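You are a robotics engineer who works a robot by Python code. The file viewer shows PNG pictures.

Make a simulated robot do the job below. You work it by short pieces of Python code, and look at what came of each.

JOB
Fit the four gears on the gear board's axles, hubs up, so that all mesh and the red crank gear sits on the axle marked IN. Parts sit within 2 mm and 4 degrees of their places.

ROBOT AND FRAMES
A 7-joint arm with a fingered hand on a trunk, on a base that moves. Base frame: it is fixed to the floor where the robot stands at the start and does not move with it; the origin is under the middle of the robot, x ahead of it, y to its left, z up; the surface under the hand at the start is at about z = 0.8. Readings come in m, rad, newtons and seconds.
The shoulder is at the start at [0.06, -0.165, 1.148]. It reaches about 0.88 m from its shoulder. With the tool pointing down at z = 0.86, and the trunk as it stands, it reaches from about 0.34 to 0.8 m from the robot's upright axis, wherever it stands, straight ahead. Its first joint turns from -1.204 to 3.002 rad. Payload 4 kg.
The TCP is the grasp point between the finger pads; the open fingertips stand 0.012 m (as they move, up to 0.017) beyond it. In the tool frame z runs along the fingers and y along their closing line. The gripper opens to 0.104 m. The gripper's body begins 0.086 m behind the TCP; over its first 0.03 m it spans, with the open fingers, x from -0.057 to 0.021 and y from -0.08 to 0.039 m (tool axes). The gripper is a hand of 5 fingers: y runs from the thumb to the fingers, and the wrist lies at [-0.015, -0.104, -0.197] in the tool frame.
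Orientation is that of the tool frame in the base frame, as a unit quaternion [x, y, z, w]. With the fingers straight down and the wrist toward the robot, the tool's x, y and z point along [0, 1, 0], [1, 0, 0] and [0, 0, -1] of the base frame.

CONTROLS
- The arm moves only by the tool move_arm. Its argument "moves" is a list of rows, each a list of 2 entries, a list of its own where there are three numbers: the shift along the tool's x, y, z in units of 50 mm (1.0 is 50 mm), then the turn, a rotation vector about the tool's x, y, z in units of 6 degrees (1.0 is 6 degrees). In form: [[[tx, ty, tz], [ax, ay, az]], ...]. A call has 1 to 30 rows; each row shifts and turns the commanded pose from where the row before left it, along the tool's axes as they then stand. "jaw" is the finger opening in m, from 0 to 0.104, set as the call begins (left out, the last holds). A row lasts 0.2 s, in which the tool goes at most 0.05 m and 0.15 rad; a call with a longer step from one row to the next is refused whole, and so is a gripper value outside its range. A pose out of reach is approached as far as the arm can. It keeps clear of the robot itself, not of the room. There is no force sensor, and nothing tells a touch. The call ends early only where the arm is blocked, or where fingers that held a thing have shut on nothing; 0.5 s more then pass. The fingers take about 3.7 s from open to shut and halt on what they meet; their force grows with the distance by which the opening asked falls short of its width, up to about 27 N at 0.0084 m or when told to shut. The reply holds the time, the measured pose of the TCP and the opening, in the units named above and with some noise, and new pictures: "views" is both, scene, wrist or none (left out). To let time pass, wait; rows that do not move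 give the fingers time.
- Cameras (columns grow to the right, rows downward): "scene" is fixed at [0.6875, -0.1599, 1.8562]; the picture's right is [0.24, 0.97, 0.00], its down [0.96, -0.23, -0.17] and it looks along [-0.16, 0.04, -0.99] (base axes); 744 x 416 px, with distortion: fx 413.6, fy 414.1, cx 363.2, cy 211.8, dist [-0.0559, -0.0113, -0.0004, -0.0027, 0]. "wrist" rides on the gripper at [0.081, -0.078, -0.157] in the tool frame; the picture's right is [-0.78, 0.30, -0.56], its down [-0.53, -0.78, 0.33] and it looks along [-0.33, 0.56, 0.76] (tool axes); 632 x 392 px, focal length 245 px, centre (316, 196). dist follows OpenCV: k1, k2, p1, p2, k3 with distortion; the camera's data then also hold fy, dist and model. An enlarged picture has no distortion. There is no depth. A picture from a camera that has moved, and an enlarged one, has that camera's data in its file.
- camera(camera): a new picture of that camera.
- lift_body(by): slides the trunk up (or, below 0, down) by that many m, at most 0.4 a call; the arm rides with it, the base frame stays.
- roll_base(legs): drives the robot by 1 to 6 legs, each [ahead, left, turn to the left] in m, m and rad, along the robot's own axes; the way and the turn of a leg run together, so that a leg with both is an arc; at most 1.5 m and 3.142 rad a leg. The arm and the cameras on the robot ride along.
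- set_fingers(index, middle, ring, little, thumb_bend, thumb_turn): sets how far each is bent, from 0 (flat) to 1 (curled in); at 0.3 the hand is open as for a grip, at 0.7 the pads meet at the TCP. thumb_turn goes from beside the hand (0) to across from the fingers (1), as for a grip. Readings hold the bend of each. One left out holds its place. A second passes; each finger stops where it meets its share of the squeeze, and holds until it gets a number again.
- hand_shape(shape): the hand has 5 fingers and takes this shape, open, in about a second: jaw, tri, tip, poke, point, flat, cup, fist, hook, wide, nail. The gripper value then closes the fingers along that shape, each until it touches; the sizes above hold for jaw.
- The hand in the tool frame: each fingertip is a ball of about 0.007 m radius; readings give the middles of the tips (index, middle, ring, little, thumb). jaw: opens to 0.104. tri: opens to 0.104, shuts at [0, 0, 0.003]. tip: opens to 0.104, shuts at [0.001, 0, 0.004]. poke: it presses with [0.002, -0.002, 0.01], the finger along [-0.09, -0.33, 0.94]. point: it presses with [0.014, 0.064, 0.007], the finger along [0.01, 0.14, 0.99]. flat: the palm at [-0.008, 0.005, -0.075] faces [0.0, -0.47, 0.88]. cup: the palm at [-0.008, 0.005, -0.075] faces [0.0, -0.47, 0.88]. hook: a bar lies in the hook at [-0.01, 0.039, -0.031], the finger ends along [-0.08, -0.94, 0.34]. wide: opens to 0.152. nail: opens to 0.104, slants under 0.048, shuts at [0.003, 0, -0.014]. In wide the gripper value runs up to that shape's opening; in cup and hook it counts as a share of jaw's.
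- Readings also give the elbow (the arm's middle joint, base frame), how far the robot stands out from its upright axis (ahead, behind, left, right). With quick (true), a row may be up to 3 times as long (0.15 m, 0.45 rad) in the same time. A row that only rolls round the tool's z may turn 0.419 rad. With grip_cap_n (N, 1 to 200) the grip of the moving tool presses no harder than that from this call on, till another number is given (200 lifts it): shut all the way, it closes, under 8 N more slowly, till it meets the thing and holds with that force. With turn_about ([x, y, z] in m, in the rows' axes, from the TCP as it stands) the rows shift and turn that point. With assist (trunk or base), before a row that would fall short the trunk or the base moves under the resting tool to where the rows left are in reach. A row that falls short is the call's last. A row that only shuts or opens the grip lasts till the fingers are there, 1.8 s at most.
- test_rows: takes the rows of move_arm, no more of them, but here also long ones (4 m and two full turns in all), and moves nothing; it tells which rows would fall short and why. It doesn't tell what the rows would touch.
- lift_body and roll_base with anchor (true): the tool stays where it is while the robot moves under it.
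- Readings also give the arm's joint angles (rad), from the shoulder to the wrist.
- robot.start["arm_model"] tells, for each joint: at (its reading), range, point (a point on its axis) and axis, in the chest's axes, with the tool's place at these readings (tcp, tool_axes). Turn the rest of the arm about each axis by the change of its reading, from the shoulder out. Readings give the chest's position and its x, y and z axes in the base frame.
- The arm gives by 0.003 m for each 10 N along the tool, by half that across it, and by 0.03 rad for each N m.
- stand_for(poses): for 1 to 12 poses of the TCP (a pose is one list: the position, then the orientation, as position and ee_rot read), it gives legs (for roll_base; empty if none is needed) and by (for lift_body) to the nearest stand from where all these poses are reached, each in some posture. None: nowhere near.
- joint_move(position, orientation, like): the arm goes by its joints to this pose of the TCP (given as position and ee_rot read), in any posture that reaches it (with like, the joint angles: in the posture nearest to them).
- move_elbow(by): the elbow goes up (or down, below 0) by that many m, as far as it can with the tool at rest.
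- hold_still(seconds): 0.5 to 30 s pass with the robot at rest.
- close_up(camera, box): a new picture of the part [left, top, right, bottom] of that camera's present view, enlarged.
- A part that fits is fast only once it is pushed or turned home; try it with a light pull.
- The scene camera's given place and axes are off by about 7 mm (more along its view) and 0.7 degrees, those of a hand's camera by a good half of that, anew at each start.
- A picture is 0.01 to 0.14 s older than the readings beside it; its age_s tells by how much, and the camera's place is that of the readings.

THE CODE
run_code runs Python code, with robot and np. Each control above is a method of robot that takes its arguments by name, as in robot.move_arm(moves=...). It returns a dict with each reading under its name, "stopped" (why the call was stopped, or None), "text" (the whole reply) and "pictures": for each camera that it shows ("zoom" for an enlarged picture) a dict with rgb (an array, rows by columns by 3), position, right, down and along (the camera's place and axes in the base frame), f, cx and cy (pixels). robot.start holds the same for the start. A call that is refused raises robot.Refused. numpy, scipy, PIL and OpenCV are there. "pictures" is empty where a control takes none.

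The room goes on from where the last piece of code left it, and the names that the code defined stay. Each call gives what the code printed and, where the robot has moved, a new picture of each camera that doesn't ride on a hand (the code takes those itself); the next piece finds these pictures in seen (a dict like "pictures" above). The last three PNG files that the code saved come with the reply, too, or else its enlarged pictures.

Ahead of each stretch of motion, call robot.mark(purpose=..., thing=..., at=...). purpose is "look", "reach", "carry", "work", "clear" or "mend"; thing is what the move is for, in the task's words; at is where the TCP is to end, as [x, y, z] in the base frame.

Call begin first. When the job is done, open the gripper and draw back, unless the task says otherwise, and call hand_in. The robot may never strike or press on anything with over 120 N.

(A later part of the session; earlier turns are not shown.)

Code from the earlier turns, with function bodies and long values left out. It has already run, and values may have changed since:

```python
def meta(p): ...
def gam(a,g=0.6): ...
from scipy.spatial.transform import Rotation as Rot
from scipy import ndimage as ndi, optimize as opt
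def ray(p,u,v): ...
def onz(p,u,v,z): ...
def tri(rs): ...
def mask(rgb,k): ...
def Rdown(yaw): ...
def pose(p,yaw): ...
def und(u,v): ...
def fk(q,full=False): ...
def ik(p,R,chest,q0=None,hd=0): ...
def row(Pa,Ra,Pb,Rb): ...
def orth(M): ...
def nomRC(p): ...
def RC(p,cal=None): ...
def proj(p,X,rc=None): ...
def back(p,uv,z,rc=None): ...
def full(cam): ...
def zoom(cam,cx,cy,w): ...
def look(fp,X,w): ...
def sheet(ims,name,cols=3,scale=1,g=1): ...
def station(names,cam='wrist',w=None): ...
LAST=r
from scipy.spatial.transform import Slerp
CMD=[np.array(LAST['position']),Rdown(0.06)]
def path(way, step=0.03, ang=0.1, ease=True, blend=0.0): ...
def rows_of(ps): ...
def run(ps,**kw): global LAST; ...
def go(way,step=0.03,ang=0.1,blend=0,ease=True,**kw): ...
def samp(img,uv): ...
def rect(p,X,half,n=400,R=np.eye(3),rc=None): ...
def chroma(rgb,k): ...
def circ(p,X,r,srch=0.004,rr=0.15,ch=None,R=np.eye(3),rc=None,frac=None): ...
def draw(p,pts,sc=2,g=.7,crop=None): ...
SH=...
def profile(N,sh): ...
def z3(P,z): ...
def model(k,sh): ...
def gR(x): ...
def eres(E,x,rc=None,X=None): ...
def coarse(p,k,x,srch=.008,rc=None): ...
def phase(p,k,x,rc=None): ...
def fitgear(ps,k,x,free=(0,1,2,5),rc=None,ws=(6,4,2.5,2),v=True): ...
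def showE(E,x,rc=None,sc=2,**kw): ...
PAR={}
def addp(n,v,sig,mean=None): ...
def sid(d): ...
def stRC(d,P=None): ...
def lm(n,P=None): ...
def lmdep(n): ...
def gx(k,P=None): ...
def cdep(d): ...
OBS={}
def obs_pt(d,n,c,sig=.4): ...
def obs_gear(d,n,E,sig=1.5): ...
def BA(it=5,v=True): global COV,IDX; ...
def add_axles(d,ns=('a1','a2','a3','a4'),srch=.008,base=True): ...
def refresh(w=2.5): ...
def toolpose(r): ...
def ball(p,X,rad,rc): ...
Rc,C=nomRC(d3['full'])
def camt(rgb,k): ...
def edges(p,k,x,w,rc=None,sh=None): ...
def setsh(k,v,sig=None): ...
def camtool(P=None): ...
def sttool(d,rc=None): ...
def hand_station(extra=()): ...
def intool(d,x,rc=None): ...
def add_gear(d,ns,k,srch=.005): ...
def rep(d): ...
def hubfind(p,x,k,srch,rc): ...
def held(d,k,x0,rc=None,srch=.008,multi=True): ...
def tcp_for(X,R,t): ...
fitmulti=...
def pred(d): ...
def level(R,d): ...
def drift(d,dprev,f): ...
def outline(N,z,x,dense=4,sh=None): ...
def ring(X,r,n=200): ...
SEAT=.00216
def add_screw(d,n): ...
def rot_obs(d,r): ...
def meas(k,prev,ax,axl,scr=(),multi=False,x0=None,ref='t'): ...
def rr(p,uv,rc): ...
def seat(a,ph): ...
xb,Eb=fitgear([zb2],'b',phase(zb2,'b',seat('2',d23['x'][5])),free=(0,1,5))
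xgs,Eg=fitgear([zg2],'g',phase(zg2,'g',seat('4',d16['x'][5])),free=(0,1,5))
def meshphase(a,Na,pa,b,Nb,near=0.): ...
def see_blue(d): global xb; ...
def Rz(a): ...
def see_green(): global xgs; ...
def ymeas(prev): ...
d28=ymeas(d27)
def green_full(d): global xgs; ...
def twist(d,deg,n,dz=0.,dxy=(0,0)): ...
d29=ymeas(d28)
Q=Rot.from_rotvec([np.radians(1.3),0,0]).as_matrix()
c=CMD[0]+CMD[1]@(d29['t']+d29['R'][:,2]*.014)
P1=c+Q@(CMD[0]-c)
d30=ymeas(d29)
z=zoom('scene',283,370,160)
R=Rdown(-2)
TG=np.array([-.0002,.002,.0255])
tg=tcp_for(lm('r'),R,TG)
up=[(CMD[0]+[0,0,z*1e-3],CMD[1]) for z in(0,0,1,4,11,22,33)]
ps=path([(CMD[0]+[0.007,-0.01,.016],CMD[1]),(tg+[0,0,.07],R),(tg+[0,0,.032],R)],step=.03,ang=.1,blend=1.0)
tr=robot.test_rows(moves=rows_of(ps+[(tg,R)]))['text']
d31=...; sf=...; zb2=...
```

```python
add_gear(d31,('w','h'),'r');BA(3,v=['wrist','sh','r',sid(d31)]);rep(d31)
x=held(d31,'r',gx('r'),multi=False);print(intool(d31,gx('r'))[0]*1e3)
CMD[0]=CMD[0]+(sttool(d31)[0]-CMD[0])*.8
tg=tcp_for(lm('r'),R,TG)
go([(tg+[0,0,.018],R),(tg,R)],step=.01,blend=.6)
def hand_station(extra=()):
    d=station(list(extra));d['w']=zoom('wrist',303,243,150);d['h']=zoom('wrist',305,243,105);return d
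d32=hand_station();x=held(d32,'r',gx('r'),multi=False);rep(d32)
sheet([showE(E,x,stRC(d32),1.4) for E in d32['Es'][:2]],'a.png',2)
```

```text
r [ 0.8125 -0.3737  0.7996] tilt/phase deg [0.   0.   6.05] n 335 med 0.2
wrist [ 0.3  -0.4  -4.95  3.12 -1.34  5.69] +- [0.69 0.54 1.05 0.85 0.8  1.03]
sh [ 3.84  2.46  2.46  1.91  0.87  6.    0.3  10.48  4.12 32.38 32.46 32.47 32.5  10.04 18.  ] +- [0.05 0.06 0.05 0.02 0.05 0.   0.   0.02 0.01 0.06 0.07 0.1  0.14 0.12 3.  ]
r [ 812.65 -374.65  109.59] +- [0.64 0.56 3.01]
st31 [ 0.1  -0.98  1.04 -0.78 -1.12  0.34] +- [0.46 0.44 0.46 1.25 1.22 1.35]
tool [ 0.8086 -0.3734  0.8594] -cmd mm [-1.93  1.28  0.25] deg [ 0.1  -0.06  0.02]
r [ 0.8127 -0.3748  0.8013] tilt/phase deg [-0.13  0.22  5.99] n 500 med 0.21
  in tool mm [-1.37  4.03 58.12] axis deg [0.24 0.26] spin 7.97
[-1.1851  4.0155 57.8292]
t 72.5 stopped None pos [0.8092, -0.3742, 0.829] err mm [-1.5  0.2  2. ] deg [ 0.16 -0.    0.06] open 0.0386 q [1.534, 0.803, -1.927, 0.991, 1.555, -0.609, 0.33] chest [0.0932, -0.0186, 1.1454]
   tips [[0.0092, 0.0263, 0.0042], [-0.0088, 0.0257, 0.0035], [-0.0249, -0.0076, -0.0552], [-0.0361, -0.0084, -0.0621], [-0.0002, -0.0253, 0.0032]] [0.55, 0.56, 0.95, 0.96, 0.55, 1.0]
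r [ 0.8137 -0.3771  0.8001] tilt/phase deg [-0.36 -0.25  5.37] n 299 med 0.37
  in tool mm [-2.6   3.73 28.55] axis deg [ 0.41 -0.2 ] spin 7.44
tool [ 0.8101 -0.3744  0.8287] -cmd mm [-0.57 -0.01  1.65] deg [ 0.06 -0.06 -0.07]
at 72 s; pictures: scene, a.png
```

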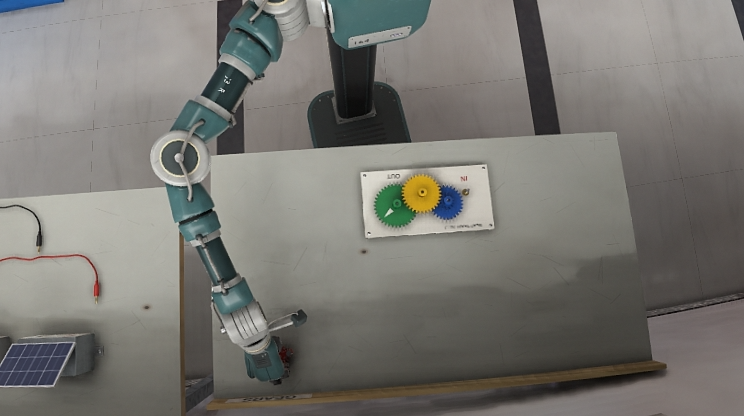

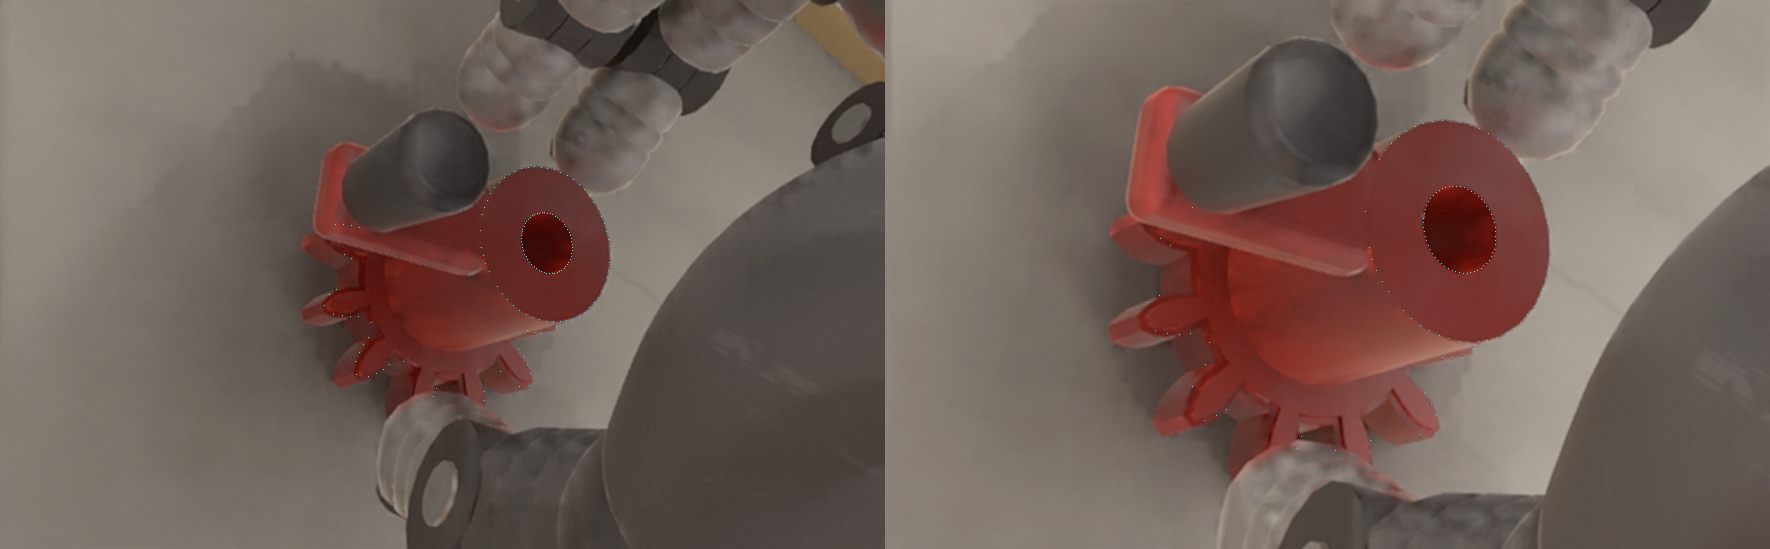

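```python
RK=['ded','add','w0','w1','w2'];RS={k:SH[k] for k in RK};RS['w0']=.0018
_model=model
def model(k,sh): return _model(k,{**sh,**RS} if k=='r' else sh)
prs=[(d32['w'],stRC(d32)),(d32['h'],stRC(d32))];x=d32['x'].copy()
for w in(5,3,2):
    Es=[edges(p,'r',x,w,c) for p,c in prs]
    def f(v):
        y=x+v[:6]*1e-3;y[3:5]=0;X=_model('r',{**SH,**{k:RS[k]+e*1e-3 for k,e in zip(RK,v[6:])}})
        return np.concatenate([eres(E,y,c,X) for E,(p,c) in zip(Es,prs)]+[v[6:]*1.])
    o=opt.least_squares(f,np.zeros(11),loss='cauchy',f_scale=w/4);x=x+o.x[:6]*1e-3;x[3:5]=0
    for k,e in zip(RK,o.x[6:]): RS[k]+=e*1e-3
print(RS,x)
x=held(d32,'r',x,multi=False)
C=stRC(d32)[1];LOS=(PAR['zt'][0]-.0003-C[2])/(x[2]-C[2]);print('los scale',LOS,PAR['zt'])
_held=held
def held(d,k,x0,rc=None,srch=.008,multi=True):
    x=_held(d,k,x0,rc,srch,multi)
    if k=='r':
        C=d['rc'][1];x[:3]=C+(x[:3]-C)*LOS;d['t']=intool(d,x,d['rc'])[0];print('  corrected in tool',(d['t']*1e3).round(2))
    return x
x=held(d32,'r',x,multi=False)
CMD[0]=sttool(d32)[0]
tg=tcp_for(x[:3],CMD[1],np.array([-.0003,.0022,.026]))
run([(tg,CMD[1])]*5,jaw=.014)
d33=hand_station();x=held(d33,'r',x);rep(d33)
sheet([showE(E,x,stRC(d33),1.4) for E in d33['Es'][:2]],'a.png',2)
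xb,Eb=fitgear([zb2],'b',phase(zb2,'b',seat('2',xb[5])),free=(0,1,5));pr=meshphase('2',28,xb[5],'1',12,x[5]);print('red wanted',np.degrees(pr))
```

```text
Traceback (most recent call last):
  File "code52", line 11, in <module>
    o=opt.least_squares(f,np.zeros(11),loss='cauchy',f_scale=w/4);x=x+o.x[:6]*1e-3;x[3:5]=0
  File "code52", line 10, in f
    return np.concatenate([eres(E,y,c,X) for E,(p,c) in zip(Es,prs)]+[v[6:]*1.])
                           ~~~~^^^^^^^^^
  File "code12", line 46, in eres
    return ((proj(E['p'],X[E['i']]@gR(x).T+x[:3],rc)-E['uv'])*E['n']).sum(1)
                         ~^^^^^^^^
TypeError: only integer scalar arrays can be converted to a scalar index
at 72 s; pictures: none, as the robot has not moved
```

```python
x=d32['x'].copy()
for w in(5,3,2):
    Es=[edges(p,'r',x,w,c) for p,c in prs]
    def f(v):
        y=x+v[:6]*1e-3;y[3:5]=0;X=_model('r',{**SH,**{k:RS[k]+e*1e-3 for k,e in zip(RK,v[6:])}})[0]
        return np.concatenate([eres(E,y,c,X) for E,(p,c) in zip(Es,prs)]+[v[6:]*1.])
    o=opt.least_squares(f,np.zeros(11),loss='cauchy',f_scale=w/4);x=x+o.x[:6]*1e-3;x[3:5]=0
    for k,e in zip(RK,o.x[6:]): RS[k]+=e*1e-3
print(RS,x)
x=held(d32,'r',x,multi=False)
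C=stRC(d32)[1];LOS=(PAR['zt'][0]-.0003-C[2])/(x[2]-C[2]);print('los scale',LOS,PAR['zt'])
assert abs(LOS-1)<.02
_held=held
def held(d,k,x0,rc=None,srch=.008,multi=True):
    x=_held(d,k,x0,rc,srch,multi)
    if k=='r':
        C=d['rc'][1];x[:3]=C+(x[:3]-C)*LOS;d['t']=intool(d,x,d['rc'])[0];print('  corrected in tool',(d['t']*1e3).round(2))
    return x
x=held(d32,'r',x,multi=False)
CMD[0]=sttool(d32)[0]
tg=tcp_for(x[:3],CMD[1],np.array([-.0003,.0022,.026]))
assert np.linalg.norm(tg-CMD[0])<.005
run([(tg,CMD[1])]*5,jaw=.014)
d33=hand_station();x=held(d33,'r',x);rep(d33)
sheet([showE(E,x,stRC(d33),1.4) for E in d33['Es'][:2]],'a.png',2)
xb,Eb=fitgear([zb2],'b',phase(zb2,'b',seat('2',xb[5])),free=(0,1,5));pr=meshphase('2',28,xb[5],'1',12,x[5]);print('red wanted',np.degrees(pr))
```

```text
{'ded': np.float64(0.0033048054935163316), 'add': np.float64(0.0026049725252159242), 'w0': np.float64(0.001206789974971812), 'w1': np.float64(0.00192688730011674), 'w2': np.float64(0.0007533114932300589)} [ 0.8134 -0.3767  0.8005  0.      0.      0.1088]
r [ 0.8136 -0.3769  0.8003] tilt/phase deg [-0.16 -0.09  6.02] n 301 med 0.34
  in tool mm [-2.38  3.53 28.35] axis deg [ 0.21 -0.03] spin 8.09
los scale 0.9952735323055533 [0.8015]
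r [ 0.8136 -0.3769  0.8004] tilt/phase deg [-0.15 -0.09  6.05] n 302 med 0.37
  in tool mm [-2.38  3.52 28.34] axis deg [ 0.21 -0.04] spin 8.12
  corrected in tool [-1.97  3.13 27.45]
t 73.9 stopped None pos [0.8114, -0.3767, 0.826] err mm [ 0.4 -0.6 -1.2] deg [ 0.    0.   -0.11] open 0.0154 q [1.524, 0.794, -1.918, 0.969, 1.569, -0.607, 0.305] chest [0.0933, -0.0186, 1.1454]
   tips [[0.0093, 0.0132, 0.004], [-0.0086, 0.0129, 0.0024], [-0.0255, -0.0071, -0.0599], [-0.0362, -0.0082, -0.0662], [0.0009, -0.0123, 0.0014]] [0.65, 0.66, 0.98, 0.99, 0.64, 1.0]
r [ 0.8146 -0.3765  0.8003] tilt/phase deg [ 0.43  0.32 13.21] n 279 med 0.39
  in tool mm [-0.26  2.5  25.69] axis deg [-0.4   0.37] spin 15.12
  corrected in tool [ 0.13  2.11 24.81]
tool [ 0.8121 -0.3762  0.826 ] -cmd mm [ 1.15 -0.13 -1.23] deg [ 0.02 -0.03  0.08]
b [0.5418 0.1041 0.8159] tilt/phase deg [  0.     0.   -45.32] n 326 med 0.2
red wanted 20.717681266707615
at 74 s; pictures: scene, a.png
```

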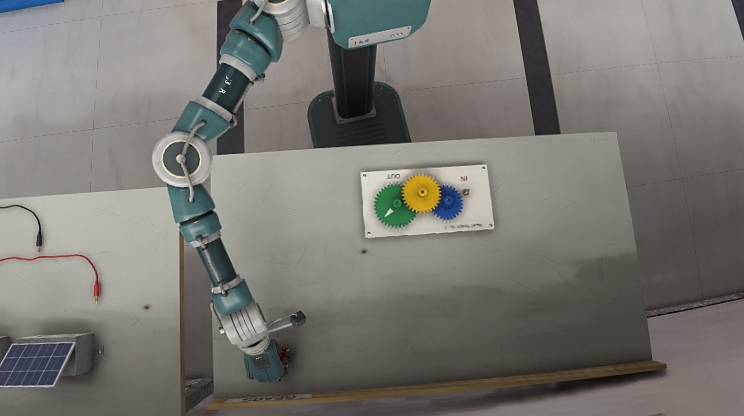

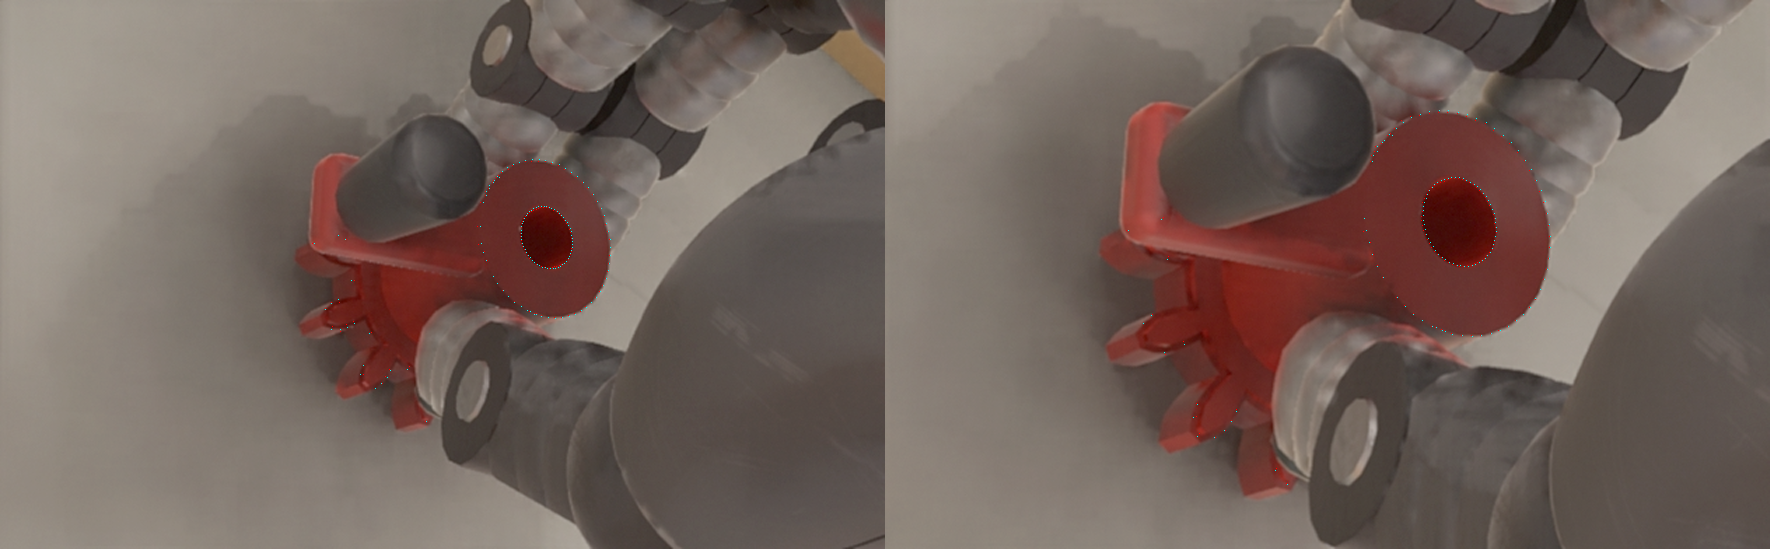

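```python
CMD[0]=CMD[0]+.5*(sttool(d33)[0]-CMD[0])
R=Rz(pr-d33['x'][5])@CMD[1];t=d33['t']+[0,0,.0008];hov=tcp_for(lm('t1')+[0,0,.007],R,t)
ps=[tuple(CMD)]+path([(np.r_[CMD[0][:2]+[-.004,.007],hov[2]+.002],CMD[1]),(hov+[0,0,.015],R),(hov+[0,0,.003],R)],step=.03,blend=.9)+[(hov,R)]
print(len(ps),np.array([p+Q@t for p,Q in ps])[-9:]);tr=robot.test_rows(moves=rows_of(ps[1:]+[(hov-[0,0,.036],R)]))['text'];print(tr[:300])
if tr.startswith('every'):
    robot.mark(purpose='carry',thing='red crank gear',at=tcp_for(lm('a1')+[0,0,SEAT],R,t).tolist())
    run(ps)
    d34=meas('r',d33,'1',[],['s1','s2'],multi=True)
    sheet([d34['full'],showE(d34['Es'][0],d34['x'],stRC(d34),1),d34.get('s1'),d34.get('s2')],'a.png',2,1.4)
```

```text
27 [[0.6025 0.0193 0.8626]
 [0.5888 0.0449 0.8632]
 [0.5752 0.0704 0.8638]
 [0.5615 0.096  0.8644]
 [0.5479 0.1216 0.8651]
 [0.5347 0.1462 0.8645]
 [0.5269 0.1609 0.8622]
 [0.5262 0.1622 0.8541]
 [0.5262 0.1622 0.8511]]
every row is in reach
fingertips at the last pose, as now bent (base frame): [[0.538, 0.172, 0.835], [0.539, 0.154, 0.836], [0.52, 0.136, 0.899], [0.52, 0.125, 0.905], [0.512, 0.16, 0.837]]
t 80.2 stopped None pos [0.5232, 0.1612, 0.8754] err mm [-0.9 -0.6 -1.3] deg [ 0.16  0.01 -0.32] open 0.0124 q [1.648, 0.003, -1.855, 1.878, 0.922, -1.456, 1.909] chest [0.0915, -0.0149, 1.1467]
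   tips [[0.0091, 0.0137, 0.0045], [-0.0078, 0.0133, 0.0038], [-0.0253, -0.0058, -0.0564], [-0.0367, -0.0079, -0.0635], [-0.0002, -0.0159, 0.0032]] [0.64, 0.65, 0.96, 0.97, 0.65, 1.0]
s1 [ 1.4  -1.02  0.  ] 0.69
s2 [ 1.36 -1.25  0.  ] 0.79
r [0.5267 0.1607 0.8488] tilt/phase deg [-2.85 -1.28 17.48] n 273 med 0.26
  in tool mm [-1.28  1.29 26.87] axis deg [ 3.14 -1.04] spin 12.24
  corrected in tool [-0.88  0.91 25.98]
tool [0.5254 0.1618 0.8757] -cmd mm [ 1.24 -0.08 -0.99] deg [ 0.19  0.05 -0.26]
gear - tip mm [-0.12 -1.14  5.65]  above seat 33.78
at 80 s; pictures: scene, a.png
```

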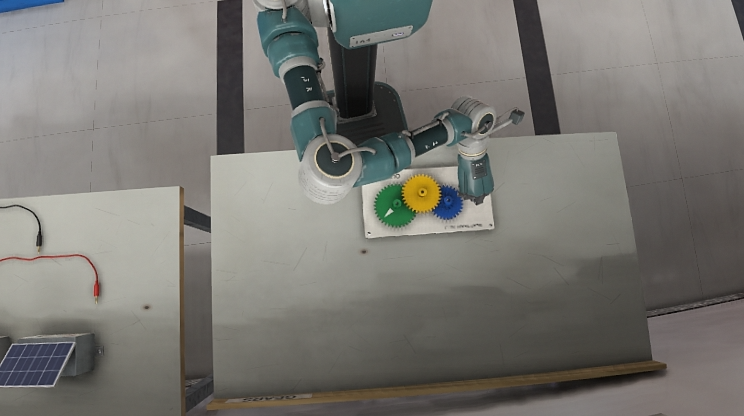

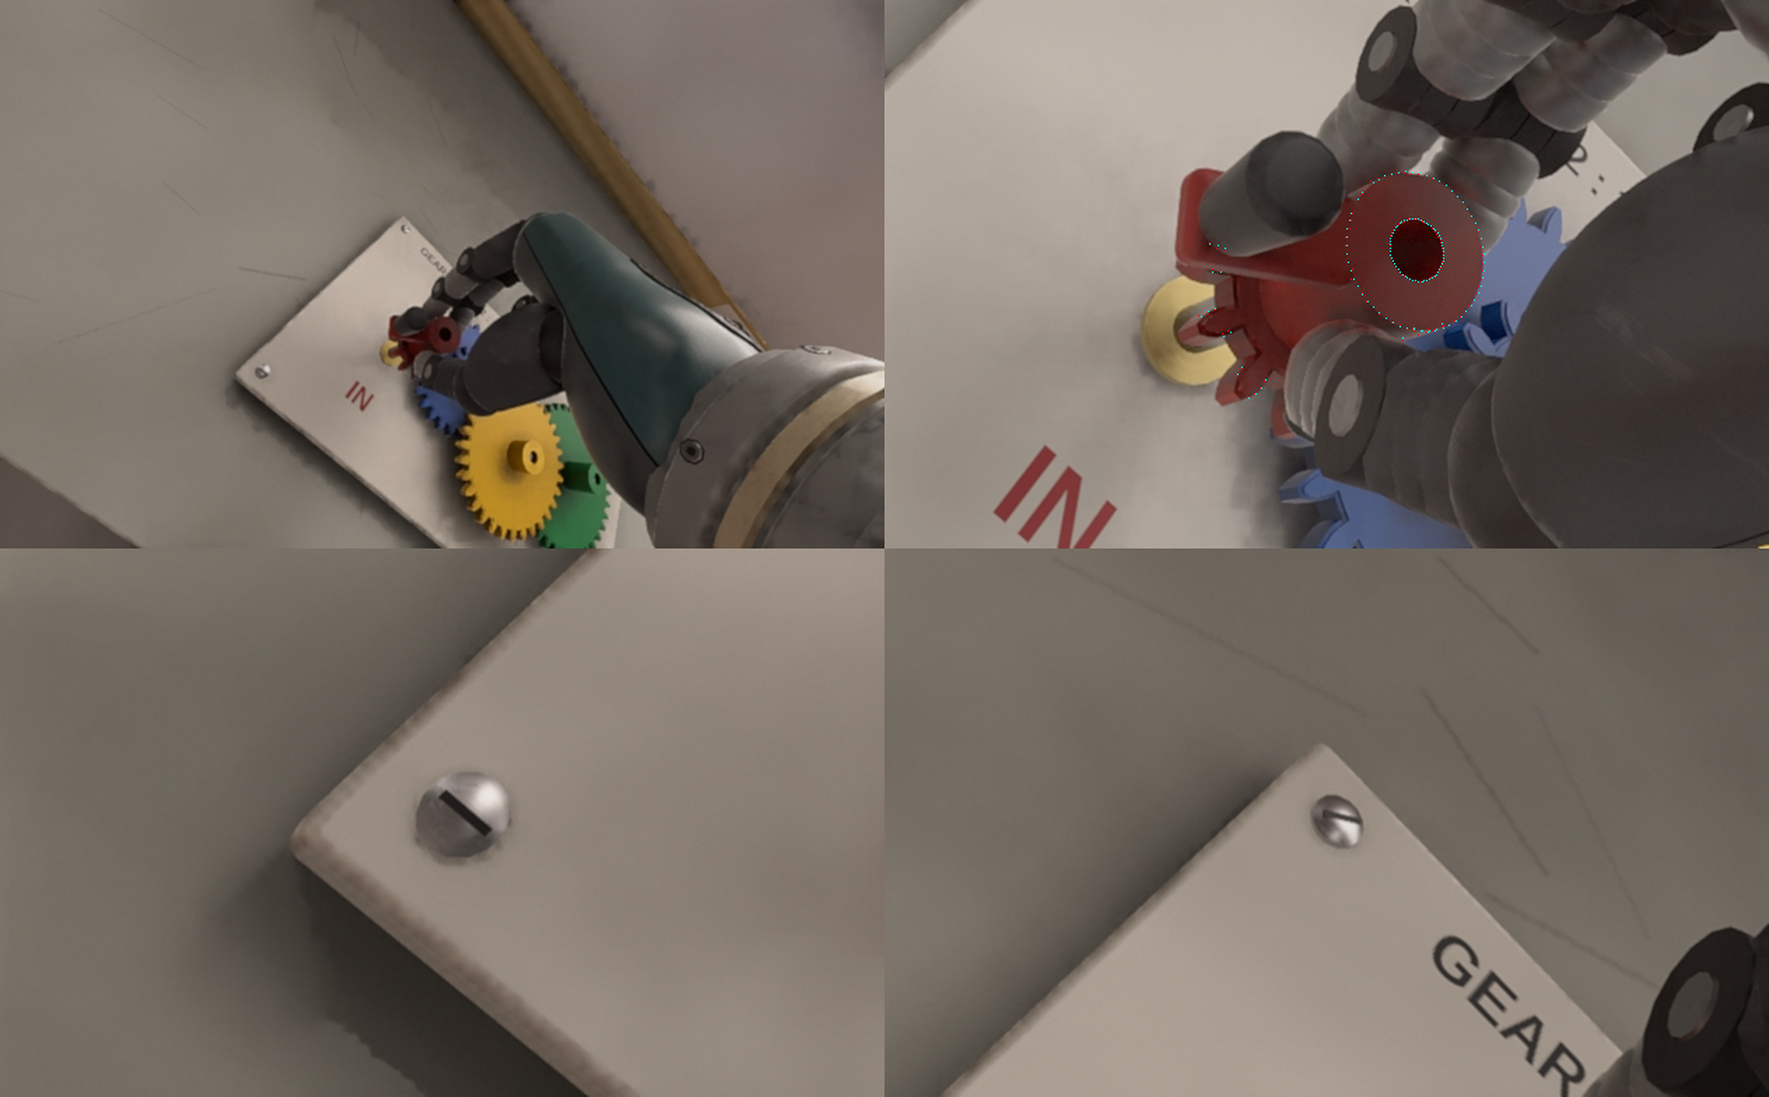

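```python
def extra_lm(d,washer=True):
    rc=stRC(d)
    if washer:
        c=circ(d['h'],lm('a1'),.009,.002,rr=.0,ch='y',rc=rc);print('washer',((c['X']-lm('a1'))*1e3).round(2),c['r'],c['q'])
    d['yy']=look(d['full'],lm('a3')+[0,0,.02],190)
    xy,E=fitgear([d['yy']],'y',seat('3',d30['x'][5]),free=(0,1,2,5),rc=rc,ws=(6,4,3,2));print('yellow - seat',((xy[:3]-seat('3',0)[:3])*1e3).round(2));d['xy']=xy
    d['yh']=look(d['full'],lm('a3')+[0,0,.03],105)
    c=circ(d['yh'],lm('a3')+[0,0,SEAT+SH['Hy']],SH['ri'],.002,rr=0.02,rc=rc);print('y hole',((c['X']-lm('a3'))*1e3).round(2),c['q'])
    OBS[(sid(d),'yh')]=(cdep(d)+['a3','zb'],lambda P:(proj(c['p'],lm('a3',P)+[0,0,SEAT+SH['Hy']],stRC(d,P))-c['uv'])/1.5)
    BA(2,v=False)
extra_lm(d34);x=held(d34,'r',d34['x'],multi=False);rep(d34);e=(x[:3]-lm('t1'))*1e3;print(e)
if np.linalg.norm(e[:2]-[-.12,-1.14])<1:
    dd=drift(d34,d33,-.15)
    CMD[0]=CMD[0]+(sttool(d34)[0]-CMD[0])*.8
    R=level(Rz(pr-x[5])@CMD[1],dd);top=tcp_for(lm('t1'),R,dd['t'])
    run([(top+[0,0,z*1e-3],R) for z in(4.5,3,1.2,-1,-3.5,-7,-11,-15,-17.5)])
    d35=meas('r',dd,'1',[],['s1','s2'],multi=True);extra_lm(d35,False)
    x=held(d35,'r',d35['x'],multi=False);print((x[:3]-seat('1',0)[:3])*1e3,'wanted',np.degrees(pr))
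    sheet([d35['full'],showE(d35['Es'][0],d35['x'],stRC(d35),1)],'a.png',2,1.4)
```

```text
washer [-0.37  0.41  0.  ] 0.00890559330689364 0.5972222222222222
y [0.5077 0.0481 0.8163] tilt/phase deg [ 0.    0.   15.35] n 342 med 0.35
yellow - seat [-0.14  0.74  0.42]
y hole [-0.    0.3  34.63] 0.9861111111111112
r [0.5266 0.1608 0.8491] tilt/phase deg [-2.68 -1.23 17.61] n 271 med 0.21
  in tool mm [-1.11  1.21 26.75] axis deg [ 2.97 -1.01] spin 12.36
  corrected in tool [-0.71  0.82 25.87]
tool [0.5253 0.1617 0.8759] -cmd mm [ 1.17 -0.09 -0.82] deg [ 0.18  0.05 -0.26]
[-0.2983 -1.0118  5.9429]
t 82.3 stopped None pos [0.5256, 0.1609, 0.8517] err mm [-0.3 -0.7 -0.6] deg [ 0.26  0.24 -0.18] open 0.0124 q [1.593, 0.047, -1.885, 1.881, 0.846, -1.361, 1.88] chest [0.0915, -0.015, 1.1467]
   tips [[0.0091, 0.0137, 0.0045], [-0.0078, 0.0133, 0.0038], [-0.0253, -0.0058, -0.0564], [-0.0367, -0.0079, -0.0635], [-0.0002, -0.0159, 0.0032]] [0.64, 0.65, 0.96, 0.97, 0.65, 1.0]
s1 [0.39 0.31 0.  ] 0.53
s2 [1.22 0.1  0.  ] 0.64
r [0.5278 0.1618 0.824 ] tilt/phase deg [ 1.27  0.63 20.62] n 278 med 0.23
  in tool mm [-0.74  1.25 27.28] axis deg [ 1.44 -0.58] spin 12.04
  corrected in tool [-0.34  0.87 26.39]
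tool [0.5271 0.161  0.8513] -cmd mm [ 1.25 -0.55 -0.99] deg [ 0.3   0.25 -0.04]
gear - tip mm [  0.89  -0.17 -19.18]  above seat 8.96
y [0.5079 0.0479 0.8157] tilt/phase deg [ 0.    0.   15.31] n 302 med 0.37
yellow - seat [ 0.02  0.5  -0.19]
y hole [-0.07  0.68 34.63] 1.0
r [0.5274 0.1619 0.8246] tilt/phase deg [ 1.39  0.8  20.79] n 278 med 0.25
  in tool mm [-0.5   1.03 27.04] axis deg [ 1.28 -0.44] spin 12.21
  corrected in tool [-0.11  0.65 26.15]
[ 0.5287 -0.07    9.6267] wanted 20.717681266707615
at 82 s; pictures: scene, a.png
```

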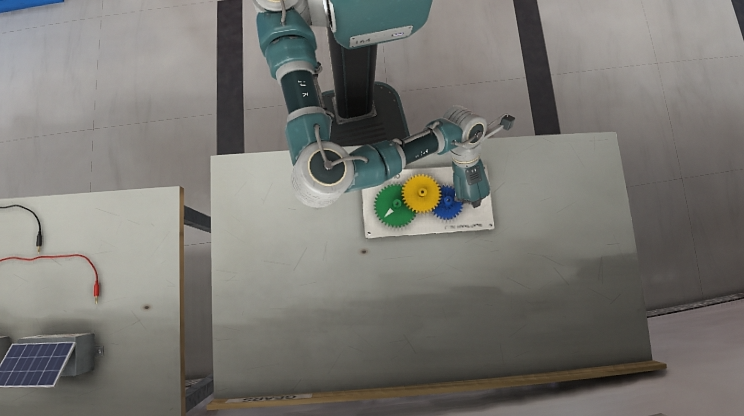

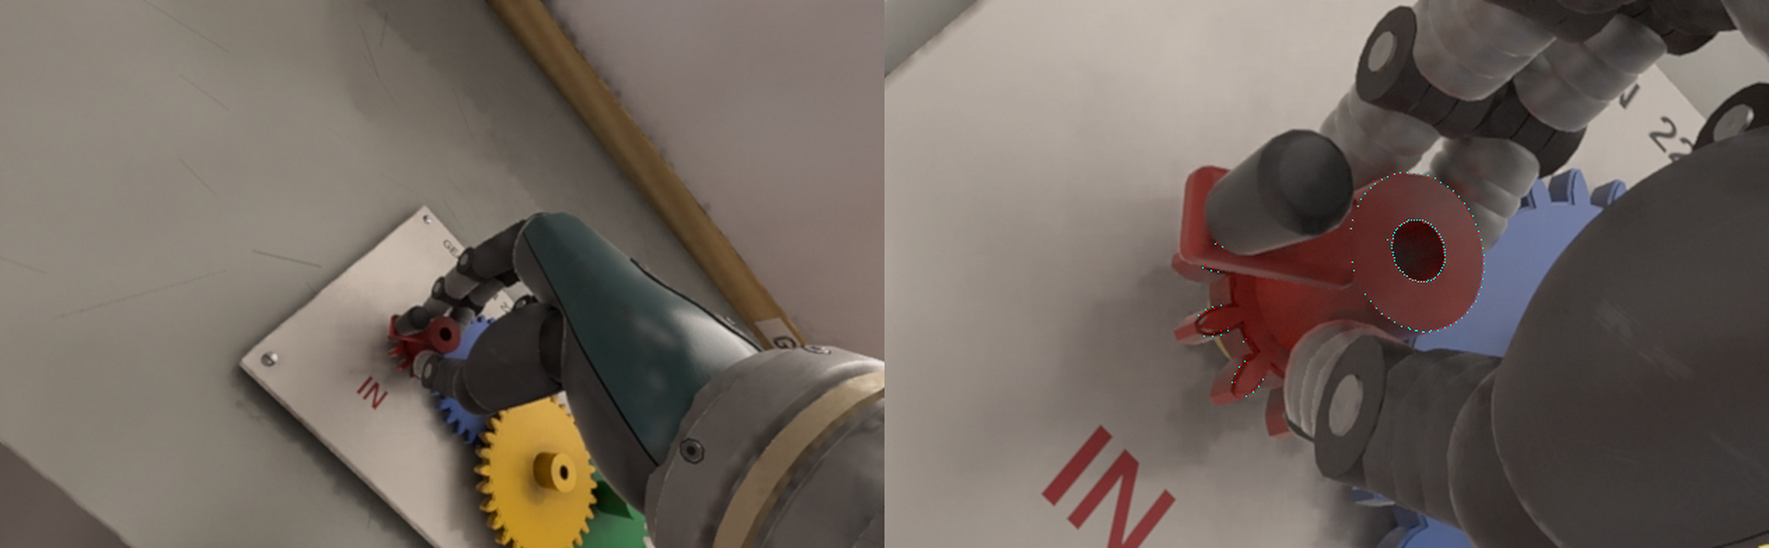

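```python
robot.mark(purpose='work',thing='red crank gear',at=(CMD[0]+[0,0,-.0102]).tolist())
run([(CMD[0]+[-.0005,.0003,-z*1e-3],CMD[1]) for z in(1.2,2.5,4.2,6.4,8.6,10.2)])
d36=meas('r',d35,'1',[],['s1','s2'],multi=True);extra_lm(d36,False)
x=held(d36,'r',d36['x'],multi=False);print((x[:3]-seat('1',0)[:3])*1e3)
sheet([d36['full'],showE(d36['Es'][0],d36['x'],stRC(d36),1)],'a.png',2,1.4)
```

```text
t 84.0 stopped None pos [0.5263, 0.16, 0.8404] err mm [ 0.9 -1.9 -1.7] deg [ 0.26  0.24 -0.18] open 0.0124 q [1.592, 0.04, -1.913, 1.876, 0.834, -1.34, 1.899] chest [0.0915, -0.0148, 1.1463]
   tips [[0.0091, 0.0137, 0.0045], [-0.0078, 0.0133, 0.0038], [-0.0253, -0.0058, -0.0564], [-0.0367, -0.0079, -0.0635], [-0.0002, -0.0159, 0.0032]] [0.63, 0.65, 0.96, 0.97, 0.65, 1.0]
s1 [ 0.27 -0.88  0.  ] 0.69
s2 [-0.07 -0.91  0.  ] 0.68
r [0.5278 0.1605 0.8135] tilt/phase deg [-1.28 -0.79 19.11] n 286 med 0.56
  in tool mm [-1.79  2.02 27.82] axis deg [ 4.14 -1.49] spin 10.58
  corrected in tool [-1.39  1.63 26.93]
tool [0.5262 0.1607 0.8414] -cmd mm [ 0.82 -1.17 -0.63] deg [ 0.28  0.14 -0.06]
gear - tip mm [  0.82  -1.36 -29.44]  above seat -1.3
y [0.5074 0.0481 0.8157] tilt/phase deg [ 0.    0.   15.21] n 249 med 0.35
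yellow - seat [-0.62  0.67 -0.09]
y hole [-0.65  0.73 34.63] 1.0
r [0.5279 0.1605 0.8139] tilt/phase deg [-1.34 -0.76 19.18] n 286 med 0.58
  in tool mm [-1.8   1.99 27.78] axis deg [ 4.15 -1.49] spin 10.59
  corrected in tool [-1.4   1.6  26.89]
[ 0.928  -1.4057 -0.9215]
at 84 s; pictures: scene, a.png
```

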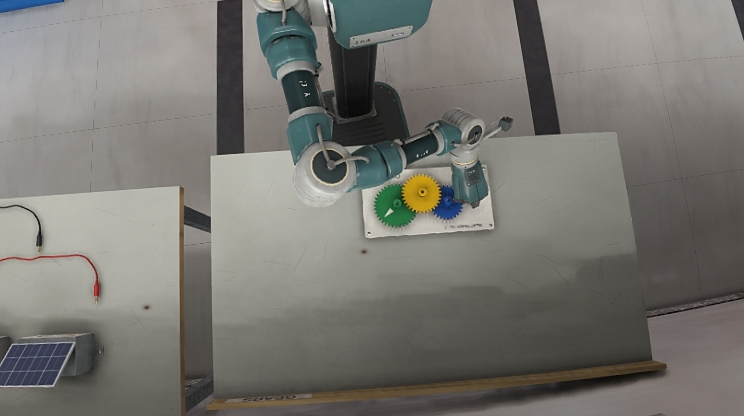

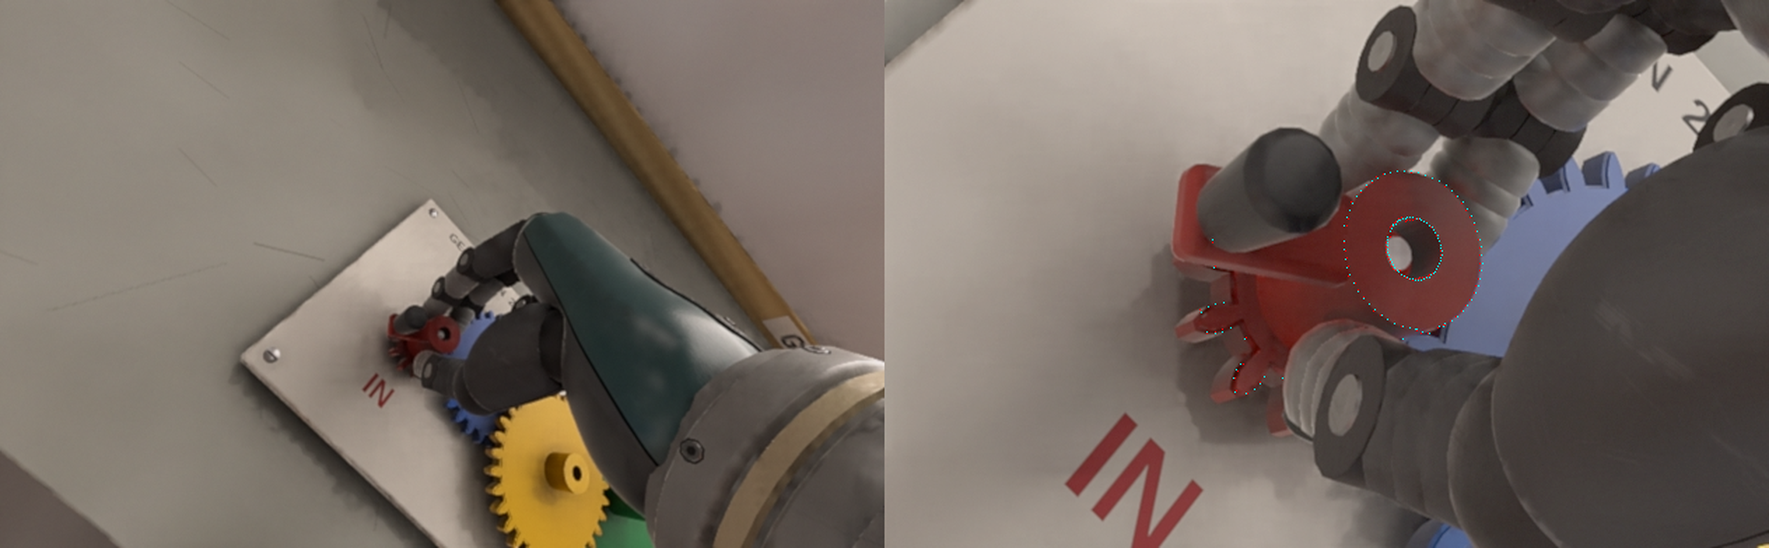

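```python
end=np.array([.535,.195,.98]);Re=Rdown(8)
up=[(CMD[0]+[0,0,z*1e-3],CMD[1]) for z in(0,0,1,4,11,23,39,57)]
sl=Slerp([0,1],Rot.from_matrix([CMD[1],Re]));a=up[-1][0]
up+=[(a+(end-a)*[f**1.4,f**1.4,f],sl(f).as_matrix()) for f in(.24,.48,.7,.88,1)]
tr=robot.test_rows(moves=rows_of(up))['text'];print(tr[:200])
if tr.startswith('every'):
    robot.mark(purpose='clear',thing='red crank gear',at=end.tolist())
    run(up,jaw=.08)
    sf=full('scene');ims=[];XF={}
    for k,a,ph in(('r','1',d36['x'][5]),('b','2',xb[5]),('y','3',d36['xy'][5]),('g','4',xgs[5])):
        z=look(sf,lm('a'+a)+[0,0,.015],105);x,E=fitgear([z],k,seat(a,ph),free=(0,1,3,4,5),ws=(5,3,2));XF[k]=(x,z);print('  off mm',((x[:3]-seat(a,0)[:3])*1e3).round(2))
    z=look(sf,(lm('a1')+lm('a4'))/2+[0,-.01,.015],125);sheet([gam(z['rgb'],.8)],'a.png',1,2.2)
    df=station(['s1','s2']);df['all']=look(df['full'],lm('a2'),220);sheet([df['full'],df['all']],'b.png',2,1.4,.7)
```

```text
every row is in reach
fingertips at the last pose, as now bent (base frame): [[0.547, 0.205, 0.974], [0.55, 0.188, 0.975], [0.532, 0.169, 1.036], [0.532, 0.156, 1.042], [0.519, 0.192, 0.976]]
t 88.5 stopped None pos [0.5344, 0.1954, 0.9785] err mm [-0.6  0.4 -1.5] deg [0.14 0.33 0.03] open 0.0795 q [1.778, -0.03, -1.656, 1.785, 1.114, -1.513, 1.717] chest [0.0922, -0.0145, 1.1478]
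   tips [[0.0077, 0.047, 0.0043], [-0.0081, 0.0461, 0.0043], [-0.025, -0.0058, -0.0556], [-0.0365, -0.0077, -0.0625], [0.0008, -0.0471, 0.0029]] [0.39, 0.4, 0.95, 0.96, 0.4, 0.99]
r [0.5266 0.1616 0.8157] tilt/phase deg [-0.19 -0.1  19.57] n 211 med 0.21
  off mm [ 0.08 -0.56  0.  ]
b [0.5422 0.1043 0.8157] tilt/phase deg [ -0.03  -0.16 -45.36] n 326 med 0.19
  off mm [0.05 0.21 0.  ]
y [0.5079 0.047  0.8157] tilt/phase deg [-0.09 -0.08 15.36] n 439 med 0.2
  off mm [ 0.   -0.37  0.  ]
g [ 0.5214 -0.021   0.8157] tilt/phase deg [-0.14 -0.23 -2.73] n 388 med 0.19
  off mm [ 0.35 -0.35  0.  ]
at 88 s; pictures: scene, a.png, b.png
```

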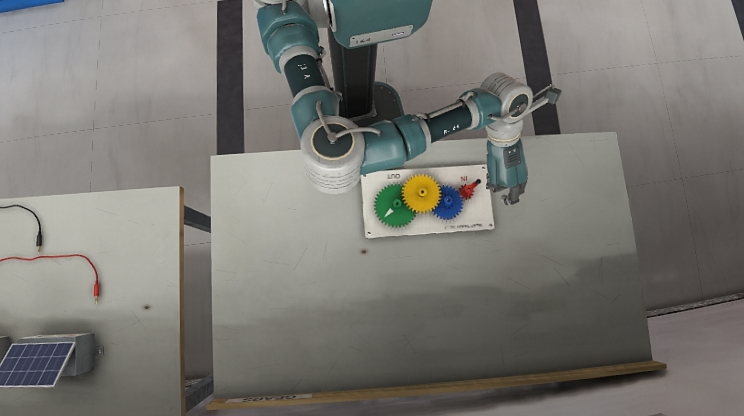

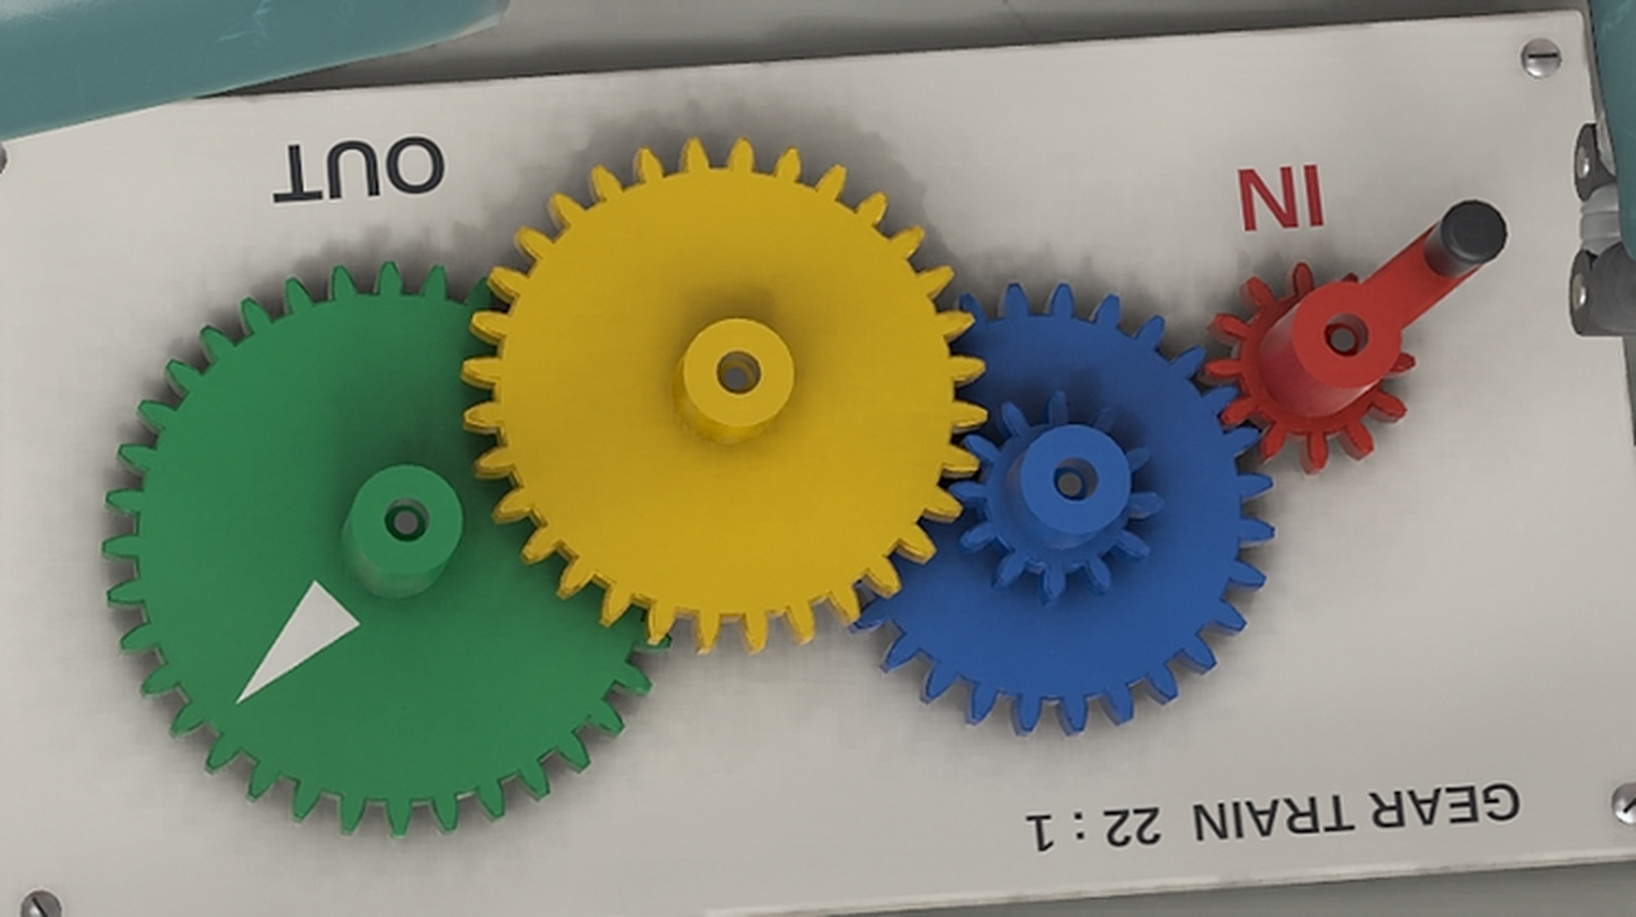

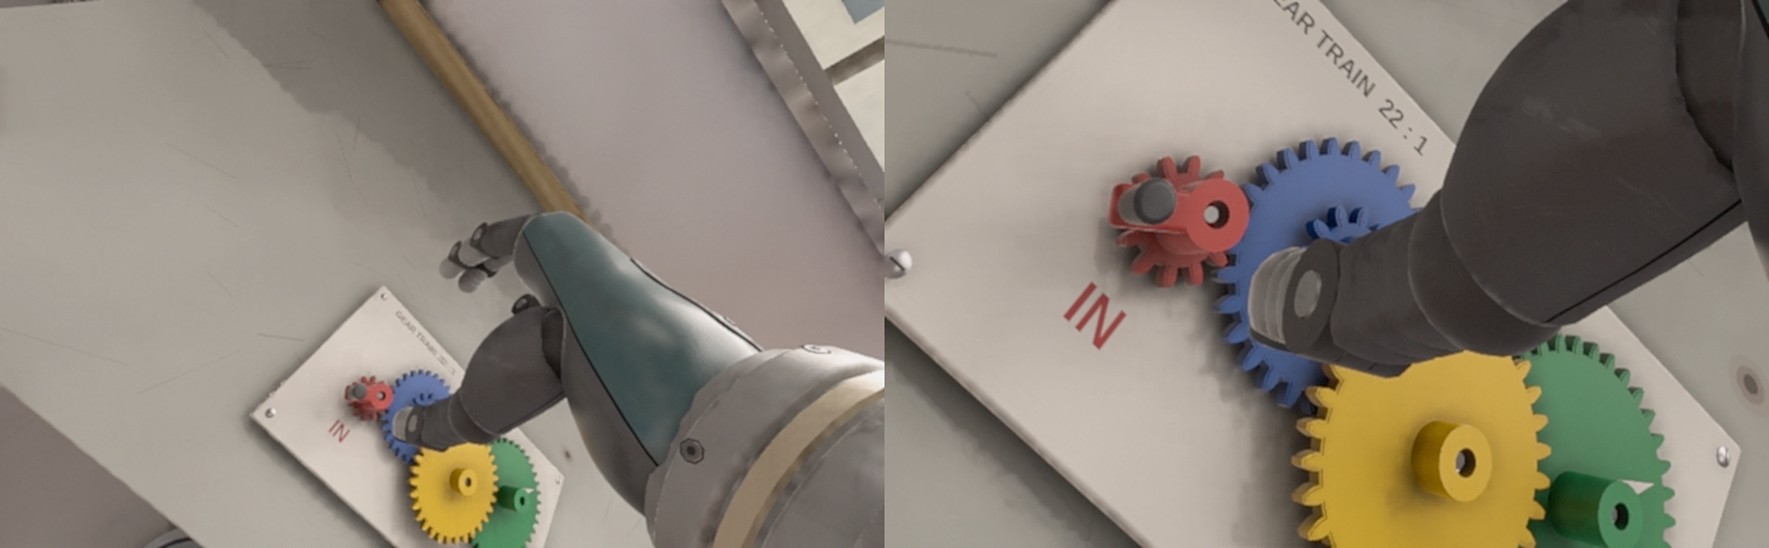

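```python
df['s3']=look(df['full'],lm('s3'),105)
for n in('s1','s2','s3'): add_screw(df,n)
rot_obs(df,LAST);BA(2,v=False);rc=stRC(df);ims=[]
for k,a in(('r','1'),('b','2'),('y','3'),('g','4')):
    x,z=XF[k];w=look(df['full'],lm('a'+a)+[0,0,.02],130)
    x,Es,sc=fitmulti([(z,RC(z)),(w,rc)],k,x,(6,4,3,2))
    print(k,'off seat mm',((x[:3]-seat(a,0)[:3])*1e3).round(2),'tilt',np.degrees(x[3:5]).round(2),sc);ims.append(showE(Es[1],x,rc,1.2))
sheet(ims,'a.png',2)
```

```text
s1 [1.15 0.72 0.  ] 0.89
s2 [1.17 0.59 0.  ] 0.79
s3 [0.72 1.77 0.  ] 0.67
r off seat mm [ 0.09 -0.5  -0.16] tilt [-0.23 -0.11] 323
b off seat mm [ 0.03  0.27 -0.19] tilt [ 0.01 -0.12] 431
y off seat mm [ 0.06 -0.3  -0.41] tilt [-0.22 -0.2 ] 693
g off seat mm [ 0.32 -0.28 -0.19] tilt [ 0.03 -0.12] 630
at 88 s; pictures: a.png
```

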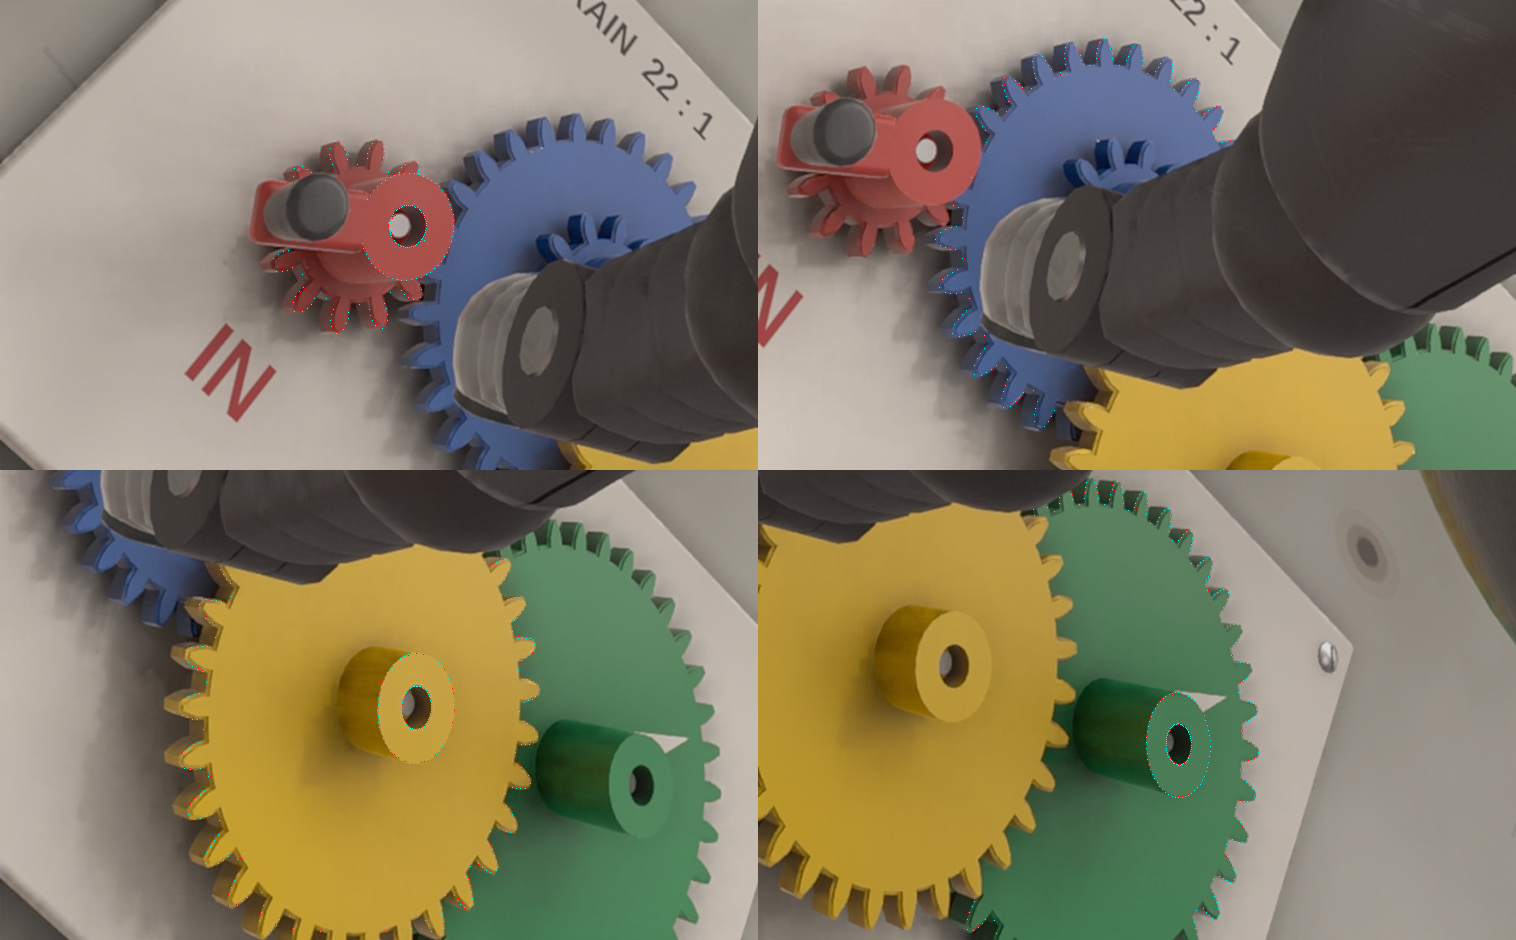

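Request:
hand_in()

```text
Handed in.
```

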